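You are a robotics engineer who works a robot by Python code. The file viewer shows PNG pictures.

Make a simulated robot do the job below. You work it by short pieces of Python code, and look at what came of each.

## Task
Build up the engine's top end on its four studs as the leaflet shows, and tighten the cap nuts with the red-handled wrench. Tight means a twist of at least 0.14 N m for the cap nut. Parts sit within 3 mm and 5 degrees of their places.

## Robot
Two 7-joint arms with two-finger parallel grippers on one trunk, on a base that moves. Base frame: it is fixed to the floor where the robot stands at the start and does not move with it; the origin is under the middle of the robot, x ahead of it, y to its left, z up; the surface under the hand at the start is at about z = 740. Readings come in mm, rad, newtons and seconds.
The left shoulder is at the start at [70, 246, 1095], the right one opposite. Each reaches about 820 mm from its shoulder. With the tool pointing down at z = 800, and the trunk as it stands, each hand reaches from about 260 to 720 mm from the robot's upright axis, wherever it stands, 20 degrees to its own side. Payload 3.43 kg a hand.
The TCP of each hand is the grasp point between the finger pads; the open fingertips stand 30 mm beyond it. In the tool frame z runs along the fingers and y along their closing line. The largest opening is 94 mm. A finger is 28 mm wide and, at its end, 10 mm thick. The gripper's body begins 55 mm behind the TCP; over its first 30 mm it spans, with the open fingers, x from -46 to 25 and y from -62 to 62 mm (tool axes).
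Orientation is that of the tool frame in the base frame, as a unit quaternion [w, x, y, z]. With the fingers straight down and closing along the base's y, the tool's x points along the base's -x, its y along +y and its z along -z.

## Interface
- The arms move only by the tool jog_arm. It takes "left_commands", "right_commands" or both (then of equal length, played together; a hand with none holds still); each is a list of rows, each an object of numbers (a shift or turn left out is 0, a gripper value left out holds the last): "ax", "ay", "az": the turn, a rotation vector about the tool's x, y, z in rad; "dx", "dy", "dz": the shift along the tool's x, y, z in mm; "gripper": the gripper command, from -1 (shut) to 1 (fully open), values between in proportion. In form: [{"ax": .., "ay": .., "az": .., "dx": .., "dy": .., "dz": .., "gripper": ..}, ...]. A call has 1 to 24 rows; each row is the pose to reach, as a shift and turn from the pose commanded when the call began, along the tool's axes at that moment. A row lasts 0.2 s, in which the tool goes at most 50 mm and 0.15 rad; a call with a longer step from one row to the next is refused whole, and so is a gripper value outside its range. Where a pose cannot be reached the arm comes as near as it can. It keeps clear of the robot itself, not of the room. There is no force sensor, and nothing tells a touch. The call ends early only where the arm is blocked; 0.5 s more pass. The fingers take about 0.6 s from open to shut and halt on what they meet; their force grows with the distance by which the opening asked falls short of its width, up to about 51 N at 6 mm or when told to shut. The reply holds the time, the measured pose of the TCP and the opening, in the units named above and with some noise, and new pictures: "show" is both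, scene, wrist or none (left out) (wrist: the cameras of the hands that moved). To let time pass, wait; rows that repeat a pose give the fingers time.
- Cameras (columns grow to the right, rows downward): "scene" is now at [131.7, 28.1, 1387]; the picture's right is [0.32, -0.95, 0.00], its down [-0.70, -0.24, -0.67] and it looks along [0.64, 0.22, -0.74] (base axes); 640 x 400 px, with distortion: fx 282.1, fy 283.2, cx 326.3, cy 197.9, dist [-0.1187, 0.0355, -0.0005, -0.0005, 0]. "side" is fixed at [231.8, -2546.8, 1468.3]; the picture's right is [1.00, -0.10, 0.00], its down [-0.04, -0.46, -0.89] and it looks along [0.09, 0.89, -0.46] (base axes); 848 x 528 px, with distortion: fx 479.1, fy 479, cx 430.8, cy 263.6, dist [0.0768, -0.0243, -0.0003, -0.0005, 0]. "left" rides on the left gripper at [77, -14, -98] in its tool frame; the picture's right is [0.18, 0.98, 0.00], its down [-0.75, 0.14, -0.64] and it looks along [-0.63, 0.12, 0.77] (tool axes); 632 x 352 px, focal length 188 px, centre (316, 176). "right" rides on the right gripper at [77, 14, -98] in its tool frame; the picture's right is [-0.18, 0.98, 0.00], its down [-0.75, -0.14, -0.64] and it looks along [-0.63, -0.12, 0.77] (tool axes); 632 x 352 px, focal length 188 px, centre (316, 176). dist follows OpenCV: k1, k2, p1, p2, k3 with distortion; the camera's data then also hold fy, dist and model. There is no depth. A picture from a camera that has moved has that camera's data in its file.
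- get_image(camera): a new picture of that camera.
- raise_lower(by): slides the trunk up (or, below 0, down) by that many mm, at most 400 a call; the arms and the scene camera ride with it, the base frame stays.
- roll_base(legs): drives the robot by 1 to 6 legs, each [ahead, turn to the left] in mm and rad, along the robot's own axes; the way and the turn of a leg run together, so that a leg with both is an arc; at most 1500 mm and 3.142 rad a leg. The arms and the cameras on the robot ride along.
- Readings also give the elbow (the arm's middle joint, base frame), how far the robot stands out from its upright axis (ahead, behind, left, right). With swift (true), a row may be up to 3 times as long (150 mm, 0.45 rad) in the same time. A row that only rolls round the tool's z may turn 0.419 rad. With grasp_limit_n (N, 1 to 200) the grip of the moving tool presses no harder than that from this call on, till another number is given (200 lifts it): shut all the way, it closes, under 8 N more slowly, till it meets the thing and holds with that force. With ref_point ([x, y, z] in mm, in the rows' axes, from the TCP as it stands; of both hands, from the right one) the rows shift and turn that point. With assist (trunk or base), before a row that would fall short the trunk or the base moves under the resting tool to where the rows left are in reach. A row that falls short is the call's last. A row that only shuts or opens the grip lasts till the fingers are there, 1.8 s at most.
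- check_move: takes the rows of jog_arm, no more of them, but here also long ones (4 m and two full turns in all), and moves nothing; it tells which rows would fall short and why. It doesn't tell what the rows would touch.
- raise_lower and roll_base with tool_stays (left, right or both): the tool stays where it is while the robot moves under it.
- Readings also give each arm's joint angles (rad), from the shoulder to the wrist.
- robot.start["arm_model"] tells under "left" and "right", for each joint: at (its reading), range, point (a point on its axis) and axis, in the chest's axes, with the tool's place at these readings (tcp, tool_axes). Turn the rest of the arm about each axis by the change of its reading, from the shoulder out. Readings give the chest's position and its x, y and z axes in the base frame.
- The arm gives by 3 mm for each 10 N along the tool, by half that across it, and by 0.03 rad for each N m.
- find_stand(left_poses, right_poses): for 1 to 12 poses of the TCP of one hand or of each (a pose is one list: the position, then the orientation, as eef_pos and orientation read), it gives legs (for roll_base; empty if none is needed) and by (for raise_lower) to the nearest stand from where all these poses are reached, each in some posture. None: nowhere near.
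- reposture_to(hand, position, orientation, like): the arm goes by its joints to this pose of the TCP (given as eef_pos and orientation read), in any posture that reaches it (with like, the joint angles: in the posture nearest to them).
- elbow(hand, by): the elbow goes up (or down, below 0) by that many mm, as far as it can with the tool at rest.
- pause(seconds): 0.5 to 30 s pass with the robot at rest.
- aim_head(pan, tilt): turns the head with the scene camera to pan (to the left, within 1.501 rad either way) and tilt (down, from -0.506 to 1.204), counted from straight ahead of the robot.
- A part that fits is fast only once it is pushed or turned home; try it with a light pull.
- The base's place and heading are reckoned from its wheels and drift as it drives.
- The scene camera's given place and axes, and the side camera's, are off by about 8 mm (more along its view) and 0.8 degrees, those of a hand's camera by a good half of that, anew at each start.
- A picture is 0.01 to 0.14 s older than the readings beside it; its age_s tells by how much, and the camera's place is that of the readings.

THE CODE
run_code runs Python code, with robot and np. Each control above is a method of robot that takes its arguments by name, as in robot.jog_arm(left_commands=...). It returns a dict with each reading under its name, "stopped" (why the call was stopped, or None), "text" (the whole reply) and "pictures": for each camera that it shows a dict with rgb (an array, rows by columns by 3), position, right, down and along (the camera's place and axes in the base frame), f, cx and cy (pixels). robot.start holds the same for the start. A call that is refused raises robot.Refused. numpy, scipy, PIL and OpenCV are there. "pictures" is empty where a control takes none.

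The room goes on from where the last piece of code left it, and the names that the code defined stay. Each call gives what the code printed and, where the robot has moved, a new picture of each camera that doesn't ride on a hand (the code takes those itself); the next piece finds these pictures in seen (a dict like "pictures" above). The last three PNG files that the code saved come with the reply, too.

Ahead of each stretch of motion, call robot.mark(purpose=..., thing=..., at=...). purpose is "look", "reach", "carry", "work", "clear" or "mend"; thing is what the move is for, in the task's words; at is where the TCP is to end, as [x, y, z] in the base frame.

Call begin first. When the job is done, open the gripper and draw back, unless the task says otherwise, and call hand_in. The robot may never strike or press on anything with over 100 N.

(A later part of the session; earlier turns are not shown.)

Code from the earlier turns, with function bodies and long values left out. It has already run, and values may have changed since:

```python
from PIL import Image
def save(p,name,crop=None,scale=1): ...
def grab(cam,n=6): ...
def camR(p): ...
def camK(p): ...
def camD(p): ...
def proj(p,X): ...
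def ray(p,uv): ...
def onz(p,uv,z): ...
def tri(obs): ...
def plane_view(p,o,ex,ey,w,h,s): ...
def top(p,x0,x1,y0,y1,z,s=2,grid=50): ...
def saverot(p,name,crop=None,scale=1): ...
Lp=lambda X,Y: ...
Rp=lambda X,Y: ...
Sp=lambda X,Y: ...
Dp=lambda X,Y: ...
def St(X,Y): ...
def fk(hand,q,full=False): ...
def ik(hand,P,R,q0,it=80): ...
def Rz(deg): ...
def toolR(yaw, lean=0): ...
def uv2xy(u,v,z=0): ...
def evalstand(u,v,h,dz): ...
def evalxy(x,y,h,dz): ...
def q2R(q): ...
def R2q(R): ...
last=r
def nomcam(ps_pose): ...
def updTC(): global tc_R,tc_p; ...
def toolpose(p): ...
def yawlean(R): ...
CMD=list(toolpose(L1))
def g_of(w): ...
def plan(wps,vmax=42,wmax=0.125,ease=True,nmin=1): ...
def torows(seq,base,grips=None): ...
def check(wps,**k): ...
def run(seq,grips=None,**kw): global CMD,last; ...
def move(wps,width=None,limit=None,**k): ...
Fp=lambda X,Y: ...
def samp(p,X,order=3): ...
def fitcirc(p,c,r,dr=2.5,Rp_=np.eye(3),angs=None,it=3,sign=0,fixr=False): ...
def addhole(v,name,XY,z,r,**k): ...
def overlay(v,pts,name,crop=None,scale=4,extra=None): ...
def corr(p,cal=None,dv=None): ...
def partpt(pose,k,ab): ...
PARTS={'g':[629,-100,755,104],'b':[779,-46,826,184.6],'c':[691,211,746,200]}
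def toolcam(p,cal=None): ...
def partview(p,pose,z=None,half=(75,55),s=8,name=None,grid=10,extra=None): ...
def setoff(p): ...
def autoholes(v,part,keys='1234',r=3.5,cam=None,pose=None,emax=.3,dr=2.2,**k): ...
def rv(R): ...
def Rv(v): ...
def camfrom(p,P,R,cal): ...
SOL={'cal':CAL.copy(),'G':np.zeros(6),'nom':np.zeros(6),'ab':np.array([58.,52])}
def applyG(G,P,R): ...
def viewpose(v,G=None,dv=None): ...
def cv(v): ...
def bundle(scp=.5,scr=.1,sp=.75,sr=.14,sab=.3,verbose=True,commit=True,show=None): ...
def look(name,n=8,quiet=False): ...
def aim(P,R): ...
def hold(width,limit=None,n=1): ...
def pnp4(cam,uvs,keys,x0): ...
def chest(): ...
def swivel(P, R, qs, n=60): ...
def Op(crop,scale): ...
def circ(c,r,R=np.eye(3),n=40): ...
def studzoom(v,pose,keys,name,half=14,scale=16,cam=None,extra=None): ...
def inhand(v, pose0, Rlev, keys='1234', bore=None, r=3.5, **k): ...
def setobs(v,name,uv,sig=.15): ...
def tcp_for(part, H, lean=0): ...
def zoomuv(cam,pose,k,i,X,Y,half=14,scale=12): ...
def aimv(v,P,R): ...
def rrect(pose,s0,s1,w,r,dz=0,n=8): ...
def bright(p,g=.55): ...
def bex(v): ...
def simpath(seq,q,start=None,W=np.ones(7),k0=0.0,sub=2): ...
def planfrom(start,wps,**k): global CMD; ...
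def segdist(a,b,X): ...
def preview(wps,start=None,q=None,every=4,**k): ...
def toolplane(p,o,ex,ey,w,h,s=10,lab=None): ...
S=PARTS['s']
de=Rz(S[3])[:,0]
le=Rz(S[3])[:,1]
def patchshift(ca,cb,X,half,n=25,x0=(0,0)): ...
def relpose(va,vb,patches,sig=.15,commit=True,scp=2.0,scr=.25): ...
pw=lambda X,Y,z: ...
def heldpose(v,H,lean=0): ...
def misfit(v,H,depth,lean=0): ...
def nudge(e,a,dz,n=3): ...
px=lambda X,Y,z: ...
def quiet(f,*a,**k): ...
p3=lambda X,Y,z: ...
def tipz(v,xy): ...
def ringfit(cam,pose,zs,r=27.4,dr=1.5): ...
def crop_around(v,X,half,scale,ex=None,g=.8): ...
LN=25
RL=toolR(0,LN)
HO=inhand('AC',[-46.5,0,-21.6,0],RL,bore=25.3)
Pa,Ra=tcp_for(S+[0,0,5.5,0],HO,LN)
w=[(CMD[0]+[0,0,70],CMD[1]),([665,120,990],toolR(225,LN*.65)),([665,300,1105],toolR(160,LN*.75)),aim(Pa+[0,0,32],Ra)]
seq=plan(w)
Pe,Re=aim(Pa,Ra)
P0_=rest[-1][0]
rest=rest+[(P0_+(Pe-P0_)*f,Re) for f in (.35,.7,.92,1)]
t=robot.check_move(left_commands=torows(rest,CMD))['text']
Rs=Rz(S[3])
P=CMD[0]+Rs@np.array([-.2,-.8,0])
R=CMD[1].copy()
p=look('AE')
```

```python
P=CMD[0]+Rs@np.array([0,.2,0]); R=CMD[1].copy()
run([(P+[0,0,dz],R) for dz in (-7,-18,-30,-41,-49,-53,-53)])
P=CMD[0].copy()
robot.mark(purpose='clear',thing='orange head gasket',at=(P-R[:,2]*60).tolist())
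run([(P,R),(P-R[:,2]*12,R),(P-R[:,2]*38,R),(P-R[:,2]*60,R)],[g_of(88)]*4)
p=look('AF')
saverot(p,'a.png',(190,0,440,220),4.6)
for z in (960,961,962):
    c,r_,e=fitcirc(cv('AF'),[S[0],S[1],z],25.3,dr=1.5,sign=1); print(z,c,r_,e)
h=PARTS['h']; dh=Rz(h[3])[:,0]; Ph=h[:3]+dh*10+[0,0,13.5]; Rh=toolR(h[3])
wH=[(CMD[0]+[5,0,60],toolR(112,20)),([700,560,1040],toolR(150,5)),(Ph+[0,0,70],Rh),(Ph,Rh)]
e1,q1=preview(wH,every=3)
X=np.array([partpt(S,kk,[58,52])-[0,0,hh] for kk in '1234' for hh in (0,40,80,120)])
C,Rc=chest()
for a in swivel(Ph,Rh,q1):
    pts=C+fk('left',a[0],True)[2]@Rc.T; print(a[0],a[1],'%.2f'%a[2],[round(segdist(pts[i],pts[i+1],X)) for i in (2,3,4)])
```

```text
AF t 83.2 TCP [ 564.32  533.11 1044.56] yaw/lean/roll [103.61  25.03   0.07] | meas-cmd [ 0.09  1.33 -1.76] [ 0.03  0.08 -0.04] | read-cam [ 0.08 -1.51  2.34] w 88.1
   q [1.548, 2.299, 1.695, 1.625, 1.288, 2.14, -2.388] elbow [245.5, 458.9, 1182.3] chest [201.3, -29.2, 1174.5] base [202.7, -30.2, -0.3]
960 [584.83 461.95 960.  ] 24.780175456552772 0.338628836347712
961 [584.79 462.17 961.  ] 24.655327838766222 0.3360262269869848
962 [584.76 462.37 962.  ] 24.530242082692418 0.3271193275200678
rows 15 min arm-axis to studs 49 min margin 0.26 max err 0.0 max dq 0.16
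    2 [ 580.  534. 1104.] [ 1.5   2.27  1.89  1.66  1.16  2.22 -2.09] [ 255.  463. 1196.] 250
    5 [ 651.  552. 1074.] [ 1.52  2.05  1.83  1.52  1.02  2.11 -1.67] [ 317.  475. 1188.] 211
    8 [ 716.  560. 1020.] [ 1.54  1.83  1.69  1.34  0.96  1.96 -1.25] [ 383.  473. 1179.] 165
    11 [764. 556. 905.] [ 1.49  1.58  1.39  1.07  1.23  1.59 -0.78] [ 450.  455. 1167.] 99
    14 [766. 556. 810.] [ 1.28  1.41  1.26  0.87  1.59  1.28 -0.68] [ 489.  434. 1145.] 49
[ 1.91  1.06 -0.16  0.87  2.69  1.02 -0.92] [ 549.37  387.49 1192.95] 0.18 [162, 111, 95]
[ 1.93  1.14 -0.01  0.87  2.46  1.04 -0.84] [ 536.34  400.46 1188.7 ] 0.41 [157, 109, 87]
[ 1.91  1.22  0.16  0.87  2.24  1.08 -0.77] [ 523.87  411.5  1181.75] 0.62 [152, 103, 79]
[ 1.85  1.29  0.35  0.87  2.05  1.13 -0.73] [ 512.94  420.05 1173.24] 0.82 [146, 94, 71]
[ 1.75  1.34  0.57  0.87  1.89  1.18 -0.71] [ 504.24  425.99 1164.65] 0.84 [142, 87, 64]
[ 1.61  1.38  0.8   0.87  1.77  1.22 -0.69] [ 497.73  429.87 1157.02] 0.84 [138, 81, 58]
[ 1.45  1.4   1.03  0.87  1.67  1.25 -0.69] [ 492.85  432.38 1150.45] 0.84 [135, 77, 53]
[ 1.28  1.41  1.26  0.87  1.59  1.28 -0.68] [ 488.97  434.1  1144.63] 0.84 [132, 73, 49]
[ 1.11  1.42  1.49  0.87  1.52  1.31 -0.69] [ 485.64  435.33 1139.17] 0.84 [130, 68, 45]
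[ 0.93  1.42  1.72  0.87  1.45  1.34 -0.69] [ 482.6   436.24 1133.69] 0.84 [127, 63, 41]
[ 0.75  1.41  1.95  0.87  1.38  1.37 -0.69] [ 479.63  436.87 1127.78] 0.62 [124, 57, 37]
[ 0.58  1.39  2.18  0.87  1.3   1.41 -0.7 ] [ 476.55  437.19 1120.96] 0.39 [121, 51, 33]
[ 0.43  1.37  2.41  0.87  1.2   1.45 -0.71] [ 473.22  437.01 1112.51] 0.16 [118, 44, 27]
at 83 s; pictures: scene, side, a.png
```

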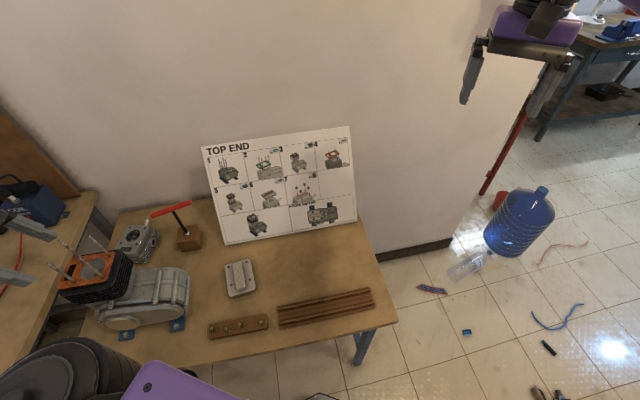

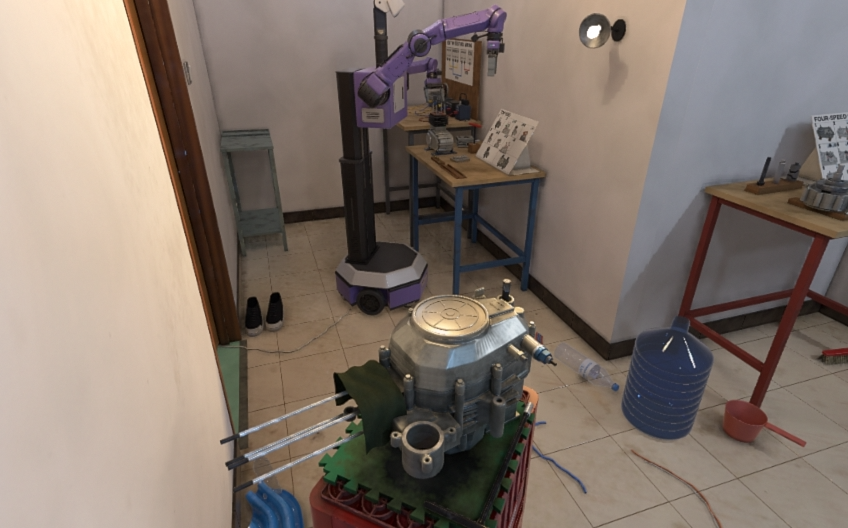

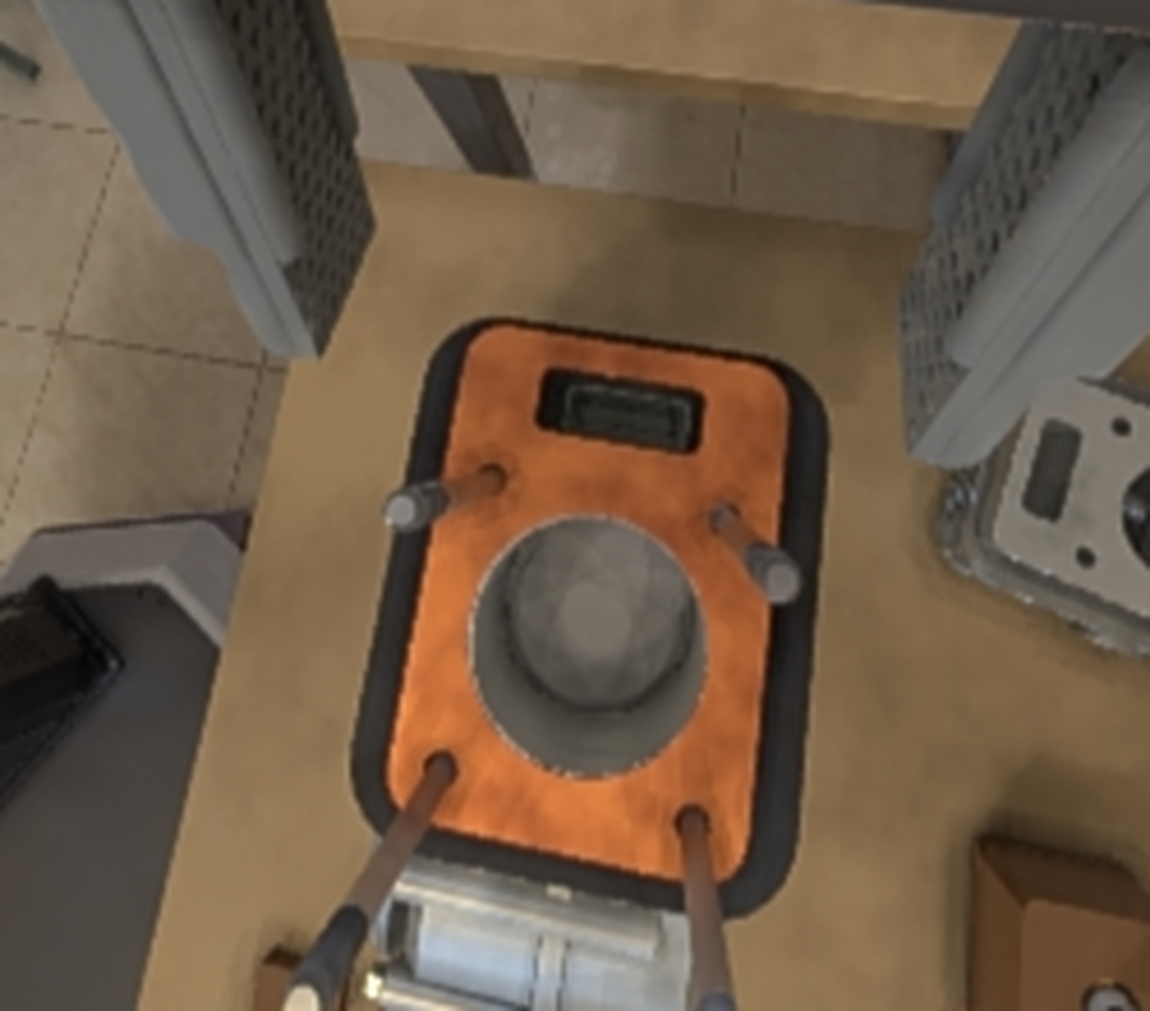

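```python
wH=[(CMD[0]+[5,0,60],toolR(112,20)),([700,560,1040],toolR(150,5)),(Ph+[0,0,95],Rh)]
e1,q1=preview(wH,every=30)
Pt_=S[:3]+de*10+[0,0,53+13.5+12]
for a in swivel(*e1,q1)[:8]:
    print('--',a[0],a[1],'%.2f'%a[2])
    e2,q2=preview([(Ph,Rh)],e1,a[0],every=30)
    preview([(Ph+[0,0,120],Rh),([730,545,1070],toolR(160)),([670,500,1118],toolR(125)),(Pt_,toolR(S[3])),(Pt_-[0,0,85],toolR(S[3]))],e2,q2,every=30)
```

```text
rows 13 min arm-axis to studs 99 min margin 0.26 max err 0.0 max dq 0.16
    12 [766. 556. 905.] [ 1.48  1.57  1.39  1.05  1.23  1.6  -0.71] [ 455.  453. 1167.] 99
-- [ 2.3   0.91 -0.56  1.05  2.78  1.11 -0.99] [ 544.48  371.67 1266.79] 0.08
rows 4 min arm-axis to studs 91 min margin 0.21 max err 0.0 max dq 0.17
    3 [766. 556. 810.] [ 1.92  1.1  -0.08  0.87  2.56  1.03 -0.87] [ 543.  395. 1191.] 91
rows 18 min arm-axis to studs 103 min margin 0.00 max err 16.0 max dq 0.22
    17 [ 580.  471. 1030.] [ 2.97  0.3  -1.15  2.05  2.86  0.9  -2.41] [ 430.  275. 1437.] 177
-- [ 2.39  1.   -0.47  1.05  2.54  1.13 -0.89] [ 528.1   389.72 1263.24] 0.32
rows 4 min arm-axis to studs 91 min margin 0.31 max err 0.0 max dq 0.18
    3 [766. 556. 810.] [ 1.92  1.11 -0.07  0.87  2.55  1.03 -0.87] [ 542.  395. 1191.] 91
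rows 18 min arm-axis to studs 103 min margin 0.00 max err 16.0 max dq 0.22
    17 [ 580.  471. 1030.] [ 2.97  0.3  -1.15  2.05  2.86  0.9  -2.41] [ 430.  275. 1437.] 177
-- [ 2.48  1.09 -0.39  1.05  2.31  1.17 -0.8 ] [ 511.85  406.65 1255.13] 0.49
rows 4 min arm-axis to studs 86 min margin 0.45 max err 0.0 max dq 0.21
    3 [766. 556. 810.] [ 1.93  1.16  0.02  0.87  2.41  1.05 -0.82] [ 534.  403. 1187.] 86
rows 18 min arm-axis to studs 98 min margin 0.00 max err 16.0 max dq 0.25
    17 [ 580.  471. 1030.] [ 2.97  0.3  -1.15  2.05  2.86  0.9  -2.41] [ 430.  275. 1437.] 177
-- [ 2.56  1.19 -0.3   1.05  2.07  1.23 -0.74] [ 496.22  421.89 1242.54] 0.41
rows 4 min arm-axis to studs 79 min margin 0.49 max err 0.0 max dq 0.25
    3 [766. 556. 810.] [ 1.91  1.22  0.16  0.87  2.24  1.08 -0.77] [ 524.  412. 1182.] 79
rows 18 min arm-axis to studs 91 min margin 0.00 max err 16.0 max dq 0.30
    17 [ 580.  471. 1030.] [ 2.97  0.3  -1.15  2.05  2.86  0.9  -2.41] [ 430.  275. 1437.] 177
-- [ 2.64  1.29 -0.21  1.05  1.83  1.32 -0.7 ] [ 481.85  434.78 1225.75] 0.33
rows 4 min arm-axis to studs 74 min margin 0.44 max err 0.0 max dq 0.27
    3 [766. 556. 810.] [ 1.88  1.26  0.28  0.87  2.11  1.11 -0.74] [ 517.  417. 1177.] 74
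rows 18 min arm-axis to studs 85 min margin 0.00 max err 16.0 max dq 0.35
    17 [ 580.  471. 1030.] [ 2.97  0.3  -1.15  2.05  2.86  0.9  -2.41] [ 430.  275. 1437.] 177
-- [ 2.71  1.39 -0.11  1.05  1.6   1.42 -0.68] [ 469.49  444.62 1205.46] 0.25
rows 4 min arm-axis to studs 71 min margin 0.41 max err 0.0 max dq 0.31
    3 [766. 556. 810.] [ 1.85  1.29  0.35  0.87  2.05  1.13 -0.73] [ 513.  420. 1173.] 71
rows 18 min arm-axis to studs 81 min margin 0.00 max err 16.0 max dq 0.43
    17 [ 580.  471. 1030.] [ 2.97  0.3  -1.15  2.05  2.86  0.9  -2.41] [ 430.  275. 1437.] 177
-- [ 2.75  1.49  0.    1.05  1.39  1.52 -0.69] [ 460.36  450.57 1184.44] 0.21
rows 4 min arm-axis to studs 70 min margin 0.44 max err 0.0 max dq 0.30
    3 [766. 556. 810.] [ 1.84  1.29  0.38  0.87  2.02  1.14 -0.73] [ 512.  421. 1172.] 70
rows 18 min arm-axis to studs 80 min margin 0.00 max err 16.0 max dq 0.54
    17 [ 580.  471. 1030.] [ 2.97  0.3  -1.15  2.05  2.86  0.9  -2.41] [ 430.  275. 1437.] 177
-- [ 2.72  1.53  0.1   1.05  1.3   1.56 -0.7 ] [ 457.23  452.15 1175.04] 0.25
rows 4 min arm-axis to studs 70 min margin 0.45 max err 0.0 max dq 0.30
    3 [766. 556. 810.] [ 1.84  1.3   0.39  0.87  2.02  1.14 -0.73] [ 511.  421. 1172.] 70
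rows 18 min arm-axis to studs 79 min margin 0.06 max err 3.6 max dq 0.49
    17 [ 580.  471. 1030.] [ 1.89  2.29  1.56  2.05  0.58  2.4  -2.18] [ 259.  460. 1122.] 166
at 83 s; pictures: none, as the robot has not moved
```

```python
wH=[([640,562,1050],toolR(122,16)),([730,565,985],toolR(160,4)),(Ph+[0,0,70],Rh)]
wR=[(Ph+[0,0,100],Rh),([745,560,1010],toolR(170)),([690,530,1112],toolR(135)),(Pt_,toolR(S[3])),(Pt_-[0,0,85],toolR(S[3]))]
for a in swivel(CMD[0],CMD[1],last['left_joint angles'])[:9]:
    print('--',a[0],a[1],'%.2f'%a[2])
    e1,q1=preview(wH,q=a[0],every=30)
    e2,q2=preview([(Ph,Rh)],e1,q1,every=30)
    preview(wR,e2,q2,every=30)
```

```text
-- [ 2.18  2.28  1.56  1.63  0.33  2.91 -2.89] [ 281.61  454.43 1080.35] -0.05
rows 13 min arm-axis to studs 46 min margin 0.00 max err 37.5 max dq 0.31
    12 [766. 556. 880.] [ 2.97  1.79  0.11  1.04  0.82  1.78 -0.8 ] [ 442.  450. 1109.] 46
rows 3 min arm-axis to studs 37 min margin 0.00 max err 58.7 max dq 0.18
    2 [766. 556. 810.] [ 2.89  1.66 -0.03  1.17  1.14  1.55 -0.68] [ 447.  454. 1142.] 56
rows 18 min arm-axis to studs 18 min margin 0.00 max err 265.1 max dq 0.45
    17 [ 580.  471. 1030.] [ 2.97  0.3  -1.15  2.05  2.86  0.9  -2.41] [ 430.  275. 1437.] 177
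-- [ 2.1   2.28  1.58  1.63  0.52  2.75 -2.74] [ 275.11  456.45 1091.04] 0.11
rows 13 min arm-axis to studs 50 min margin 0.00 max err 33.6 max dq 0.34
    12 [766. 556. 880.] [ 2.97  1.77  0.07  1.04  0.87  1.75 -0.78] [ 443.  451. 1115.] 50
rows 3 min arm-axis to studs 43 min margin 0.00 max err 184.9 max dq 0.49
    2 [766. 556. 810.] [ 2.7   1.38 -0.    1.57  1.31  1.52 -0.56] [ 473.  442. 1212.] 106
rows 18 min arm-axis to studs 32 min margin 0.00 max err 175.2 max dq 0.92
    17 [ 580.  471. 1030.] [ 2.97  0.3  -1.15  2.05  2.86  0.9  -2.41] [ 430.  275. 1437.] 177
-- [ 2.    2.28  1.6   1.63  0.71  2.59 -2.62] [ 266.93  458.75 1106.87] 0.27
rows 13 min arm-axis to studs 77 min margin 0.00 max err 8.4 max dq 0.41
    12 [766. 556. 880.] [ 2.96  1.66 -0.    1.06  1.09  1.64 -0.72] [ 449.  454. 1144.] 77
rows 3 min arm-axis to studs 39 min margin 0.26 max err 116.1 max dq 1.85
    2 [766. 556. 810.] [ 0.84  1.41  1.83  0.87  1.42  1.36 -0.69] [ 481.  437. 1131.] 39
rows 18 min arm-axis to studs 54 min margin 0.25 max err 0.0 max dq 0.17
    17 [ 580.  471. 1030.] [ 1.42  2.32  1.77  2.05  1.07  1.95 -1.91] [ 245.  458. 1207.] 183
-- [ 1.87  2.28  1.63  1.63  0.91  2.44 -2.52] [ 258.47  460.68 1127.59] 0.28
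rows 13 min arm-axis to studs 90 min margin 0.33 max err 0.0 max dq 0.27
    12 [766. 556. 880.] [ 2.17  1.51  0.56  1.02  1.4   1.47 -0.68] [ 465.  449. 1172.] 90
rows 3 min arm-axis to studs 64 min margin 0.84 max err 0.0 max dq 0.25
    2 [766. 556. 810.] [ 1.76  1.34  0.55  0.87  1.9   1.17 -0.71] [ 505.  426. 1165.] 64
rows 18 min arm-axis to studs 73 min margin 0.10 max err 0.0 max dq 0.28
    17 [ 580.  471. 1030.] [ 1.88  2.29  1.57  2.05  0.59  2.39 -2.17] [ 259.  460. 1123.] 167
-- [ 1.72  2.29  1.66  1.63  1.1   2.29 -2.44] [ 251.21  461.57 1152.83] 0.28
rows 13 min arm-axis to studs 87 min margin 0.32 max err 0.0 max dq 0.19
    12 [766. 556. 880.] [ 1.8   1.53  0.97  1.02  1.35  1.5  -0.69] [ 463.  449. 1166.] 87
rows 3 min arm-axis to studs 56 min margin 0.84 max err 0.0 max dq 0.19
    2 [766. 556. 810.] [ 1.55  1.39  0.88  0.87  1.73  1.23 -0.69] [ 496.  431. 1154.] 56
rows 18 min arm-axis to studs 66 min margin 0.20 max err 0.0 max dq 0.21
    17 [ 580.  471. 1030.] [ 1.85  2.29  1.58  2.05  0.64  2.35 -2.14] [ 257.  461. 1129.] 168
-- [ 1.55  2.3   1.7   1.63  1.29  2.14 -2.39] [ 246.58  460.79 1181.94] 0.26
rows 13 min arm-axis to studs 86 min margin 0.31 max err 0.0 max dq 0.16
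    12 [766. 556. 880.] [ 1.51  1.54  1.28  1.02  1.32  1.51 -0.69] [ 462.  450. 1164.] 86
rows 3 min arm-axis to studs 50 min margin 0.84 max err 0.0 max dq 0.15
    2 [766. 556. 810.] [ 1.33  1.41  1.2   0.87  1.61  1.28 -0.69] [ 490.  434. 1146.] 50
rows 18 min arm-axis to studs 61 min margin 0.28 max err 0.0 max dq 0.19
    17 [ 580.  471. 1030.] [ 1.8   2.29  1.61  2.05  0.7   2.3  -2.11] [ 255.  461. 1138.] 171
-- [ 1.37  2.32  1.73  1.63  1.48  2.   -2.36] [ 245.88  457.81 1213.99] 0.25
rows 13 min arm-axis to studs 84 min margin 0.29 max err 0.0 max dq 0.15
    12 [766. 556. 880.] [ 1.23  1.54  1.57  1.02  1.3   1.52 -0.69] [ 461.  450. 1161.] 84
rows 3 min arm-axis to studs 45 min margin 0.84 max err 0.0 max dq 0.11
    2 [766. 556. 810.] [ 1.09  1.42  1.5   0.87  1.52  1.31 -0.69] [ 485.  435. 1139.] 45
rows 18 min arm-axis to studs 57 min margin 0.27 max err 0.0 max dq 0.18
    17 [ 580.  471. 1030.] [ 1.62  2.3   1.69  2.05  0.88  2.13 -2.  ] [ 248.  461. 1170.] 177
-- [ 1.18  2.34  1.76  1.63  1.67  1.87 -2.36] [ 250.18  452.25 1247.69] 0.23
rows 13 min arm-axis to studs 83 min margin 0.27 max err 0.0 max dq 0.15
    12 [766. 556. 880.] [ 0.94  1.54  1.88  1.02  1.28  1.53 -0.69] [ 460.  450. 1159.] 83
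rows 3 min arm-axis to studs 40 min margin 0.71 max err 0.0 max dq 0.09
    2 [766. 556. 810.] [ 0.85  1.41  1.82  0.87  1.42  1.35 -0.69] [ 481.  437. 1131.] 40
rows 18 min arm-axis to studs 54 min margin 0.25 max err 0.0 max dq 0.17
    17 [ 580.  471. 1030.] [ 1.42  2.32  1.77  2.05  1.06  1.95 -1.92] [ 245.  458. 1206.] 183
-- [ 0.99  2.37  1.78  1.63  1.86  1.75 -2.39] [ 260.2   443.93 1281.49] 0.20
rows 13 min arm-axis to studs 81 min margin 0.24 max err 0.0 max dq 0.16
    12 [766. 556. 880.] [ 0.62  1.53  2.23  1.02  1.25  1.55 -0.7 ] [ 459.  451. 1156.] 81
rows 3 min arm-axis to studs 32 min margin 0.35 max err 0.0 max dq 0.07
    2 [766. 556. 810.] [ 0.57  1.39  2.19  0.87  1.29  1.41 -0.7 ] [ 476.  437. 1120.] 32
rows 18 min arm-axis to studs 48 min margin 0.20 max err 0.0 max dq 0.16
    17 [ 580.  471. 1030.] [ 1.32  2.33  1.81  2.05  1.15  1.87 -1.88] [ 245.  456. 1225.] 185
at 83 s; pictures: none, as the robot has not moved
```

```python
wH=[([640,562,1050],toolR(122,16)),([730,565,985],toolR(160,4)),(Ph+[0,0,52],Rh)]
e1,q1=preview(wH,every=30)
C,Rc=chest()
for a in swivel(*e1,q1)[:12]:
    pts=C+fk('left',a[0],True)[2]@Rc.T; print('--',a[0],a[1],'%.2f'%a[2],[round(segdist(pts[i],pts[i+1],X)) for i in (2,3,4)])
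    o=simpath(planfrom(e1,[(Ph,Rh)],vmax=10),a[0],e1,k0=.25); print('      low',o[-1][0],round(segdist(o[-1][1][4],o[-1][1][5],X)))
```

```text
rows 13 min arm-axis to studs 76 min margin 0.31 max err 0.0 max dq 0.15
    12 [766. 556. 862.] [ 1.48  1.51  1.24  0.99  1.39  1.44 -0.68] [ 468.  447. 1161.] 76
-- [ 2.12  0.92 -0.49  0.99  2.9   1.05 -1.02] [ 557.92  368.82 1237.02] -0.04 [209, 158, 131]
      low [ 1.92  1.11 -0.06  0.87  2.53  1.03 -0.86] 90
-- [ 2.19  1.01 -0.38  0.99  2.67  1.06 -0.92] [ 542.79  385.76 1235.73] 0.19 [205, 156, 126]
      low [ 1.92  1.11 -0.06  0.87  2.53  1.03 -0.86] 90
-- [ 2.25  1.1  -0.28  0.99  2.43  1.09 -0.83] [ 527.4   401.65 1230.33] 0.43 [199, 153, 120]
      low [ 1.92  1.12 -0.04  0.87  2.51  1.04 -0.85] 89
-- [ 2.3   1.19 -0.16  0.99  2.19  1.14 -0.76] [ 512.23  415.97 1220.89] 0.67 [192, 145, 113]
      low [ 1.92  1.19  0.09  0.87  2.32  1.07 -0.79] 82
-- [ 2.33  1.29 -0.02  0.99  1.96  1.21 -0.71] [ 498.01  428.03 1207.99] 0.64 [184, 134, 104]
      low [ 1.9   1.24  0.23  0.87  2.17  1.1  -0.76] 76
-- [ 2.31  1.37  0.14  0.99  1.76  1.28 -0.68] [ 486.26  436.76 1193.61] 0.66 [176, 124, 95]
      low [ 1.86  1.28  0.34  0.87  2.06  1.13 -0.73] 72
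-- [ 2.21  1.44  0.34  0.99  1.61  1.34 -0.67] [ 478.32  441.81 1181.33] 0.76 [167, 113, 88]
      low [ 1.81  1.31  0.45  0.87  1.97  1.15 -0.72] 68
-- [ 2.06  1.47  0.57  0.99  1.52  1.38 -0.67] [ 473.75  444.3  1172.99] 0.91 [161, 106, 83]
      low [ 1.74  1.34  0.58  0.87  1.88  1.18 -0.7 ] 63
-- [ 1.87  1.49  0.8   0.99  1.46  1.41 -0.67] [ 471.12  445.55 1167.63] 0.96 [158, 102, 80]
      low [ 1.63  1.37  0.76  0.87  1.78  1.21 -0.69] 59
-- [ 1.68  1.5   1.02  0.99  1.42  1.43 -0.68] [ 469.38  446.28 1163.82] 0.96 [155, 98, 78]
      low [ 1.49  1.39  0.97  0.87  1.69  1.25 -0.69] 54
-- [ 1.48  1.51  1.24  0.99  1.39  1.44 -0.68] [ 468.07  446.78 1160.77] 0.96 [153, 96, 76]
      low [ 1.33  1.41  1.19  0.87  1.61  1.28 -0.69] 50
-- [ 1.28  1.51  1.46  0.99  1.36  1.46 -0.68] [ 466.96  447.16 1158.09] 0.96 [152, 94, 75]
      low [ 1.16  1.42  1.41  0.87  1.54  1.3  -0.68] 46
at 83 s; pictures: none, as the robot has not moved
```

```python
robot.mark(purpose='reach',thing='cylinder head',at=Ph.tolist())
wH=[([640,565,1050],toolR(122,16)),([730,565,985],toolR(160,4)),(Ph+[0,0,55],Rh)]
print(check([aim(*x) for x in wH]))
move([aim(*x) for x in wH],width=86,vmax=36)
print(last['left_elbow'],last['left_joint angles'])
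last=robot.elbow(hand='left',by=55); print(last['stopped'],last['text'][:200])
p=look('AG')
saverot(p,'a.png',None,2.2)
HH=inhand('AG',[-10,0,-68.5,0],toolR(0),sign=1)
```

```text
every row is in reach
[468.2, 445.1, 1160.4] [1.538, 1.511, 1.183, 0.993, 1.393, 1.452, -0.679]
None t: 88.5
left_eef_pos: [765.4, 555.0, 863.0]
left_orientation: [0.0, 1.0, -0.002, -0.001]
left_width: 86.1
left_joint angles: [2.353, 1.274, -0.068, 1.002, 1.988, 1.197, -0.707]
left_elbow: [498.1, 429
AG t 88.5 TCP [762.66 555.61 862.32] yaw/lean/roll [179.61  -0.03   0.03] | meas-cmd [-2.09 -1.04 -2.3 ] [ 0.04  0.05 -0.21] | read-cam [ 2.74 -0.61  0.68] w 86.1
   q [2.353, 1.274, -0.068, 1.002, 1.988, 1.197, -0.707] elbow [498.1, 429.1, 1213.4] chest [201.3, -29.1, 1174.5] base [202.6, -30.2, -0.3]
   1 [-40.82 -26.74 -66.93] r 3.93 e 0.15
   2 [-40.91  25.32 -66.93] r 3.88 e 0.11
   3 [ 17.04  25.3  -66.93] r 3.69 e 0.08
   4 [ 17.21 -26.65 -66.93] r 3.79 e 0.11
AG in hand [-11.87  -0.69 -66.91   0.08] res [ 0.01 -0.01 -0.05 -0.    0.04  0.06  0.   -0.04]
at 88 s; pictures: scene, side, a.png
```

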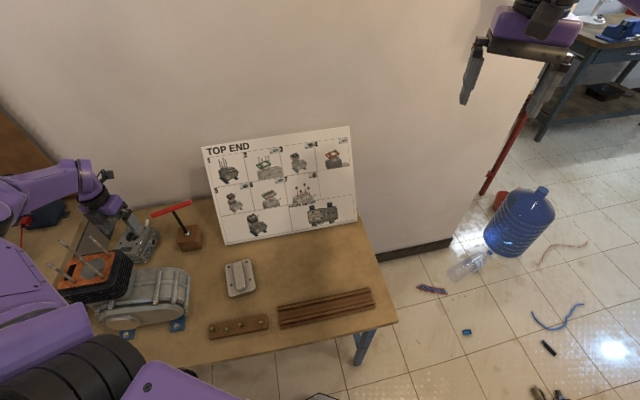

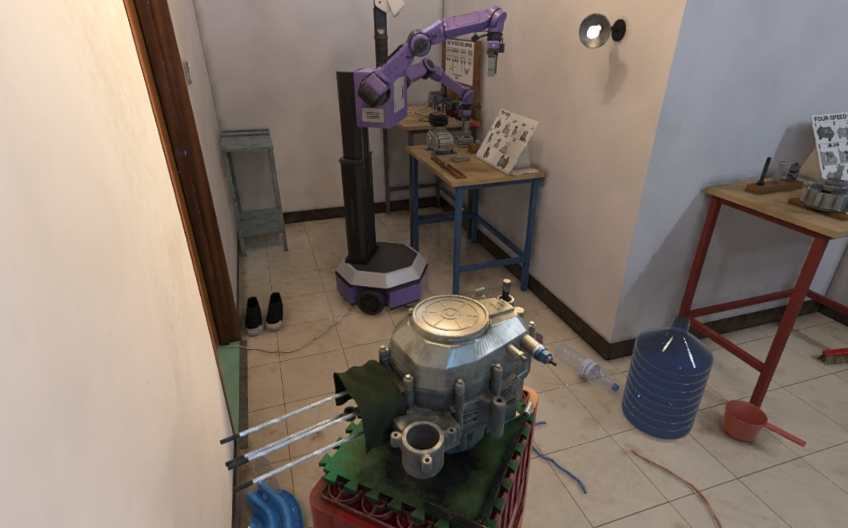

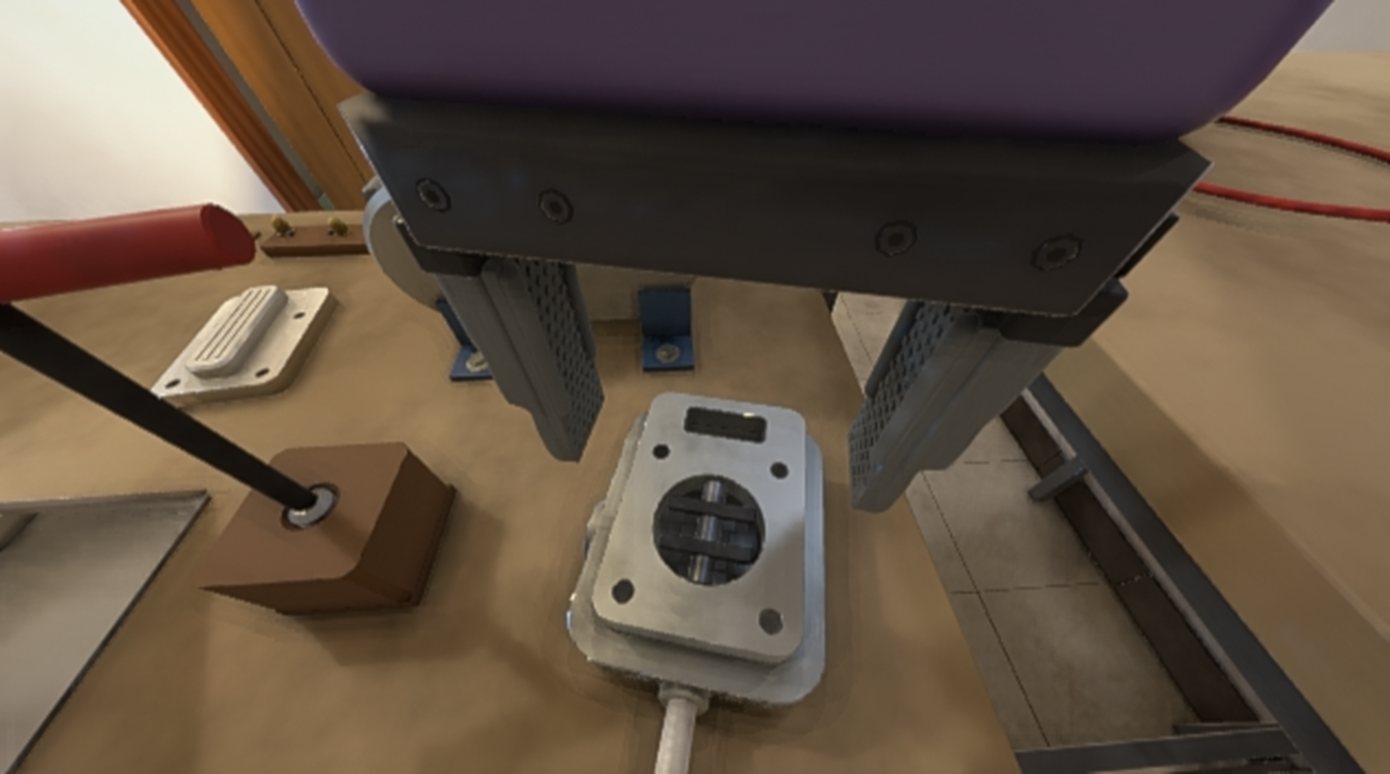

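```python
cam=camfrom(p,np.zeros(3),toolR(0),SOL['cal'])
ex=[proj(cam,rrect(HH,-39,63,37,10,0)),proj(cam,rrect(HH,-39,63,37,10,-16)),proj(cam,rrect(HH,-48,67,47,14,-16))]
Image.fromarray(np.hstack([overlay(bright(p,.8),[],None,(245,0,385,185),5,e_) for e_ in (None,ex)])).save('a.png')
autoholes('AG','h',sign=1,dr=3,r=3.7); s=bundle(scp=.7,show=['AG'],commit=False)
```

```text
AG h1 [806.94 582.83 796.27] r 3.97 e 0.15 
AG h2 [806.83 530.28 796.27] r 3.93 e 0.13 
AG h3 [748.3  530.52 796.27] r 3.72 e 0.08 
AG h4 [748.33 582.98 796.27] r 3.83 e 0.11 
cost 193.1 n 644 cal [-4.27  7.27  7.06 -0.23  0.1  -0.21  0.16] +- [0.26 0.24 0.57 0.05 0.05 0.05 0.23] 
 G [ 1.23 -0.63 -0.32  0.06  0.03 -0.  ] nom [-1.02 -0.62  1.05 -0.07  0.11 -0.05] ab [58.02 52.01]
  b [779.07 -35.39 824.89 184.72] +- [0.21 0.2  0.53 0.07]
  c [692.56 214.61 751.85 200.52] +- [0.24 0.27 0.63 0.13]
  g [ 623.46 -100.37  756.54  103.91] +- [0.26 0.27 0.57 0.09]
  h [776.43 555.94 796.43 179.79] +- [0.39 0.36 0.66 0.11]
  s [ 582.58  461.46 1036.46  103.88] +- [0.25 0.3  0.51 0.09]
  AG [-1.19 -0.81 -1.12 -0.02  0.04 -0.04] px/sig [0.2 0.4 0.3 0.4] rd [ 0.6 -0.3 -0.5] cam [-1.1 -0.5 -0.1]
at 88 s; pictures: a.png
```

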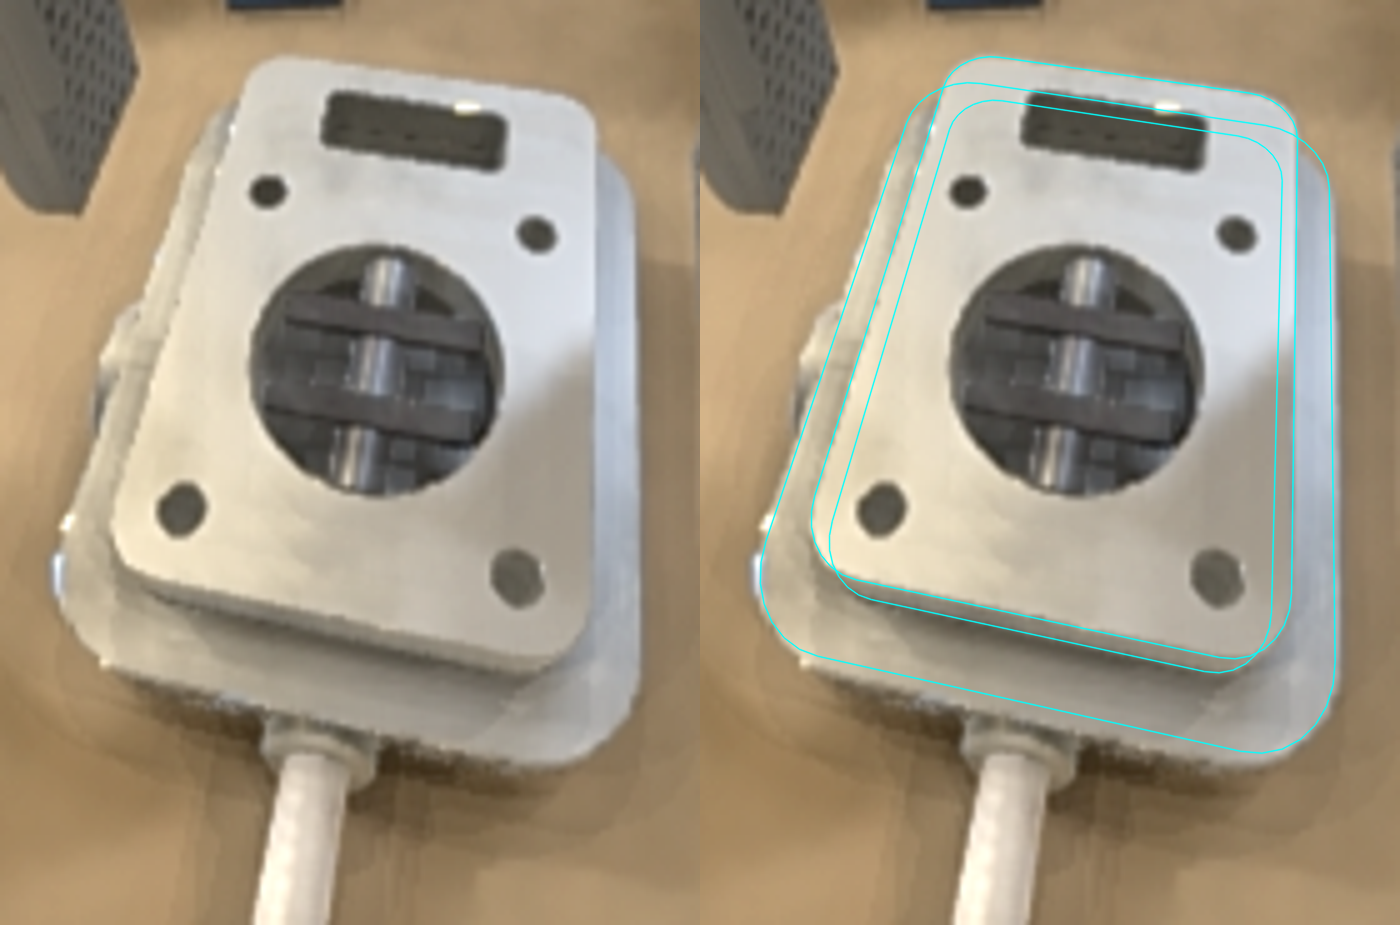

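```python
R=CMD[1].copy(); P=CMD[0]+R[:,1]*-.2+[0,0,-52.6]
move([(P,R)],vmax=14,width=82)
p=look('AH'); HH=quiet(inhand,'AH',HH+[0,0,52.6,0],toolR(0),sign=1)
if abs(HH[1]+.5)<2.5 and -16<HH[2]<-12.5:
    P=CMD[0]+R[:,1]*(HH[1]+.5)*.7+[0,0,min(0,HH[2]+14.3)]
    run([(P,R),(P,R)],[None,-1],grasp_limit_n=200)
    p=look('AI'); HH=quiet(inhand,'AI',HH,toolR(0),sign=1)
    robot.mark(purpose='carry',thing='cylinder head',at=(Pt_-[0,0,85]).tolist())
    move([(P+[0,0,10],R)],vmax=5)
    p=look('AJ'); HH2=quiet(inhand,'AJ',HH,toolR(0),sign=1)
saverot(p,'a.png',(150,0,480,220),4)
```

```text
AH t 89.8 TCP [765.44 558.5  810.51] yaw/lean/roll [179.6   -0.11  -0.01] | meas-cmd [ 0.68  1.65 -1.52] [ 0.08  0.12 -0.21] | read-cam [ 1.96 -2.2   0.69] w 81.9
   q [1.902, 1.241, 0.216, 0.871, 2.168, 1.107, -0.763] elbow [517.3, 414.0, 1177.6] chest [201.6, -29.0, 1174.5] base [202.7, -30.2, -0.3]
AH in hand [-10.59   0.73 -14.82   0.07] res [-0.04 -0.05 -0.03  0.04  0.01  0.07  0.08 -0.05]
AI t 90.8 TCP [764.41 555.39 810.75] yaw/lean/roll [179.63  -0.07  -0.03] | meas-cmd [-0.35 -0.59 -0.76] [ 0.1   0.08 -0.18] | read-cam [2.19 0.81 1.65] w 73.6
   q [1.911, 1.243, 0.213, 0.878, 2.162, 1.103, -0.756] elbow [517.9, 415.8, 1182.0] chest [201.2, -29.3, 1174.5] base [202.7, -30.2, -0.3]
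AI in hand [-10.81  -0.34 -15.14   0.08] res [-0.1   0.    0.05  0.05 -0.02  0.02  0.08 -0.09]
AJ t 92.2 TCP [765.26 556.21 818.96] yaw/lean/roll [179.59  -0.21   0.05] | meas-cmd [ 0.5   0.22 -2.55] [ 0.02  0.22 -0.22] | read-cam [1.34 0.39 1.44] w 73.6
   q [2.011, 1.262, 0.162, 0.916, 2.101, 1.121, -0.733] elbow [515.6, 418.8, 1186.4] chest [202.9, -28.6, 1174.9] base [202.7, -30.2, -0.3]
AJ in hand [-10.84  -0.37 -15.08   0.09] res [-0.07 -0.02  0.02  0.04 -0.03  0.03  0.09 -0.05]
at 92 s; pictures: scene, side, a.png
```

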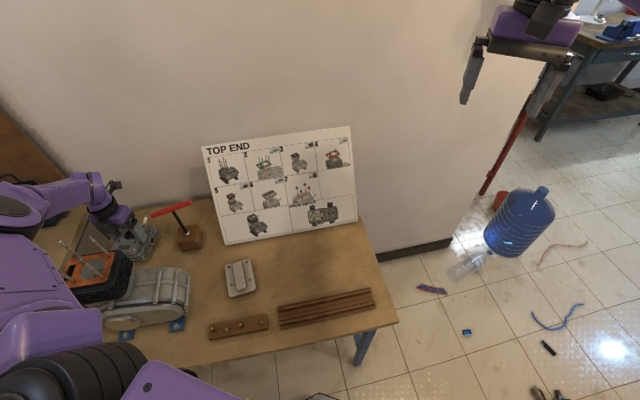

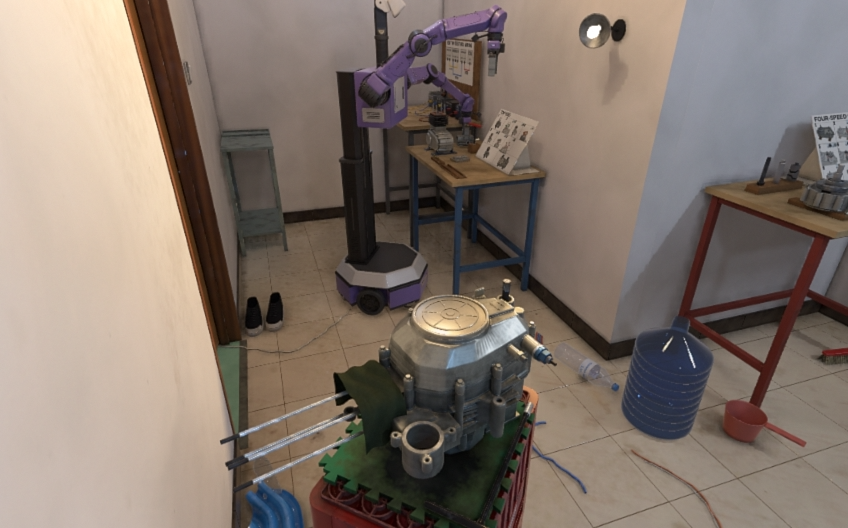

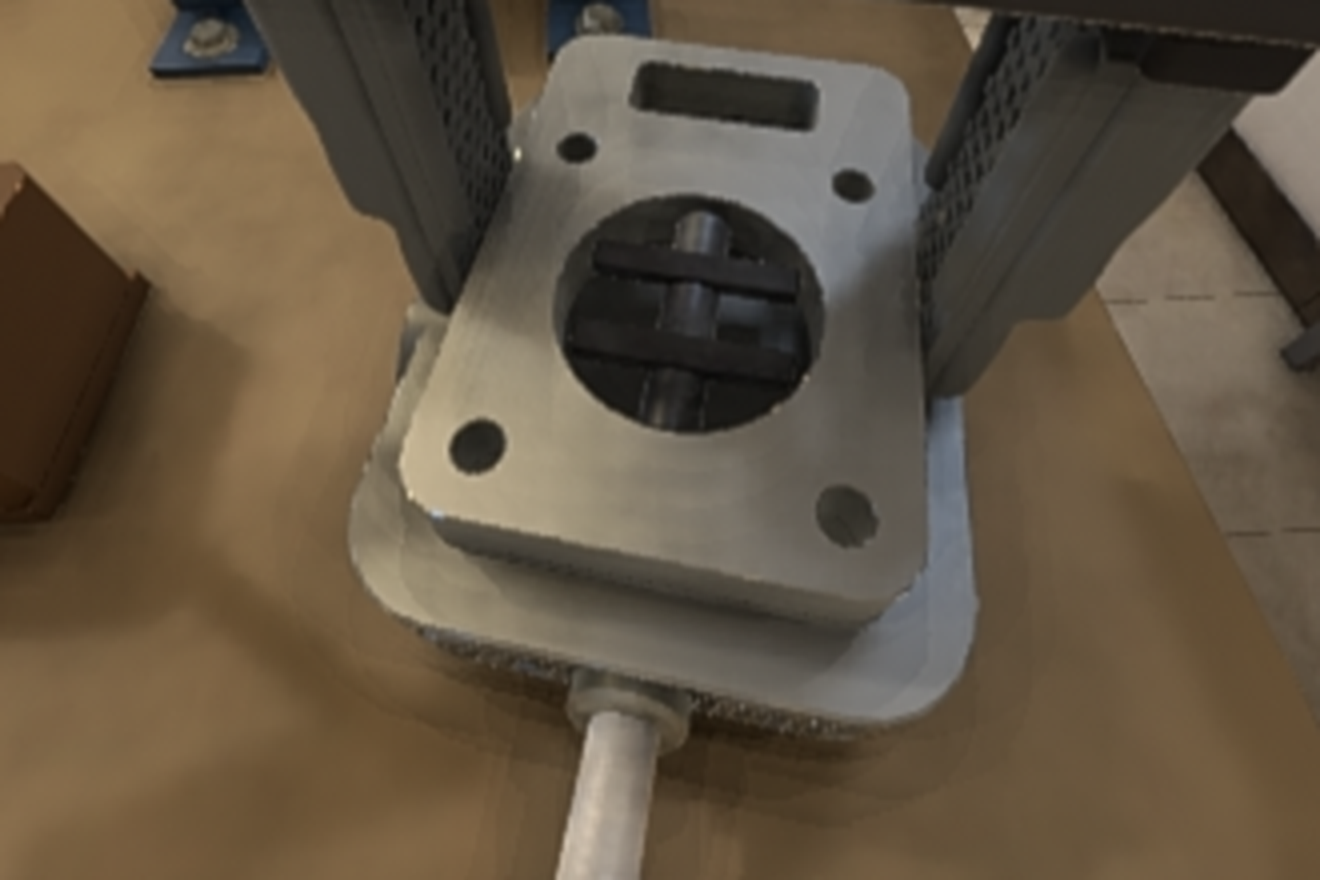

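```python
move([(CMD[0]+[0,0,45],CMD[1])],vmax=12)
print(last['left_elbow'],last['left_joint angles'])
last=robot.elbow(hand='left',by=float(1164-last['left_elbow'][2])); print(last['stopped'])
p=look('AK'); HH3=quiet(inhand,'AK',HH,toolR(0),sign=1)
HH=(HH2+HH3)/2
Pv,Rv_=tcp_for(S+np.r_[-le*125+de*12+[0,0,53+18],0],HH); Pi,_=tcp_for(S+[0,0,53+18,0],HH)
wR=[(CMD[0]+[0,0,70],CMD[1]),([750,550,1050],toolR(150)),(Pv,Rv_)]
e1,q1=preview(wR,every=4); preview([(Pi,Rv_),(Pi-[0,0,95],Rv_)],e1,q1); print(check(wR+[(Pi,Rv_),(Pi-[0,0,95],Rv_)]))
```

```text
[499.0, 426.9, 1216.1] [2.384, 1.264, -0.101, 1.011, 1.997, 1.204, -0.709]
None
AK t 96.1 TCP [765.98 556.72 865.56] yaw/lean/roll [179.58  -0.14   0.05] | meas-cmd [ 1.22  0.73 -0.94] [ 0.02  0.15 -0.23] | read-cam [ 2.02 -3.12  0.94] w 73.9
   q [1.991, 1.501, 0.7, 1.009, 1.436, 1.435, -0.672] elbow [468.2, 444.7, 1169.0] chest [202.6, -28.3, 1174.8] base [202.7, -30.2, -0.3]
AK in hand [-10.93  -0.38 -15.07   0.09] res [-0.01 -0.03  0.    0.   -0.06  0.    0.06  0.04]
rows 14 min arm-axis to studs 91 min margin 0.10 max err 0.0 max dq 0.19
    3 [761. 555. 991.] [ 2.24  1.65  1.    1.14  0.83  2.   -1.07] [ 440.  460. 1163.] 134
    7 [ 743.  546. 1071.] [ 2.25  1.67  1.25  1.22  0.47  2.4  -1.77] [ 432.  463. 1165.] 156
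    11 [ 712.  524. 1117.] [ 2.07  1.73  1.56  1.39  0.21  2.73 -2.43] [ 413.  468. 1165.] 173
    13 [ 698.  514. 1123.] [ 1.9   1.78  1.72  1.47  0.25  2.75 -2.57] [ 398.  472. 1168.] 183
rows 8 min arm-axis to studs 165 min margin 0.10 max err 0.0 max dq 0.18
    3 [ 582.  473. 1123.] [ 1.69  2.18  1.93  1.96  0.54  2.69 -2.38] [ 279.  470. 1167.] 236
    7 [ 580.  472. 1028.] [ 1.89  2.29  1.57  2.06  0.59  2.38 -2.17] [ 258.  460. 1121.] 165
every row is in reach
at 96 s; pictures: scene, side
```

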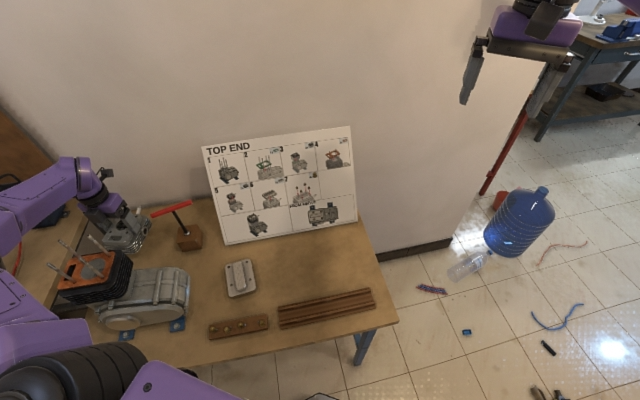

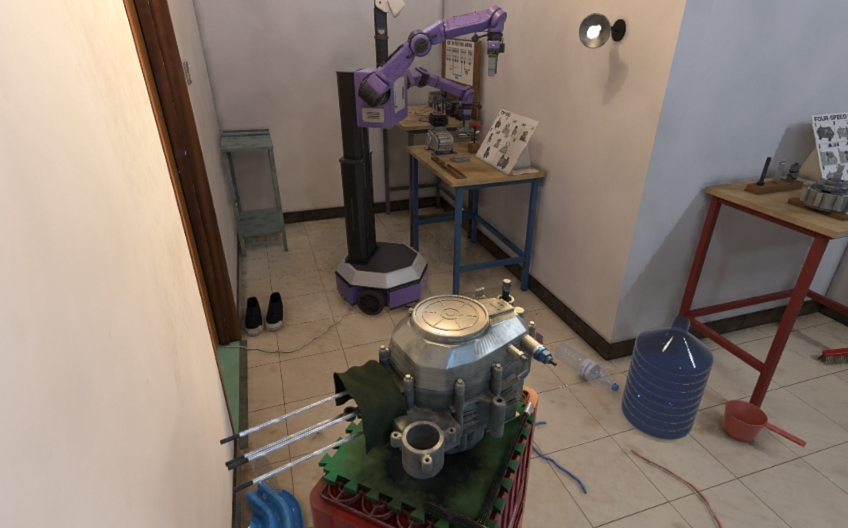

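```python
move([wR[0]]+[aim(*x) for x in wR[1:]],vmax=30,wmax=.11)
p=look('AL'); p['loose']=3; HH4=quiet(inhand,'AL',HH,toolR(0),sign=1)
saverot(p,'a.png',None,2.2)
studzoom('AL',S,'1234','b.png',half=14,scale=12)
```

```text
AL t 100.6 TCP [ 698.24  515.87 1121.48] yaw/lean/roll [103.57  -0.13   0.12] | meas-cmd [ 1.75  1.43 -1.05] [ 0.17  0.17 -0.27] | read-cam [-0.14 -2.17  1.02] w 73.9
   q [2.023, 1.777, 1.618, 1.471, 0.161, 2.815, -2.632] elbow [399.8, 471.2, 1163.5] chest [202.8, -27.9, 1176.7] base [202.7, -30.2, -0.3]
AL in hand [-10.97  -0.37 -15.11   0.04] res [-0.06 -0.07 -0.    0.13  0.06 -0.1   0.02  0.02]
at 101 s; pictures: scene, side, a.png, b.png
```

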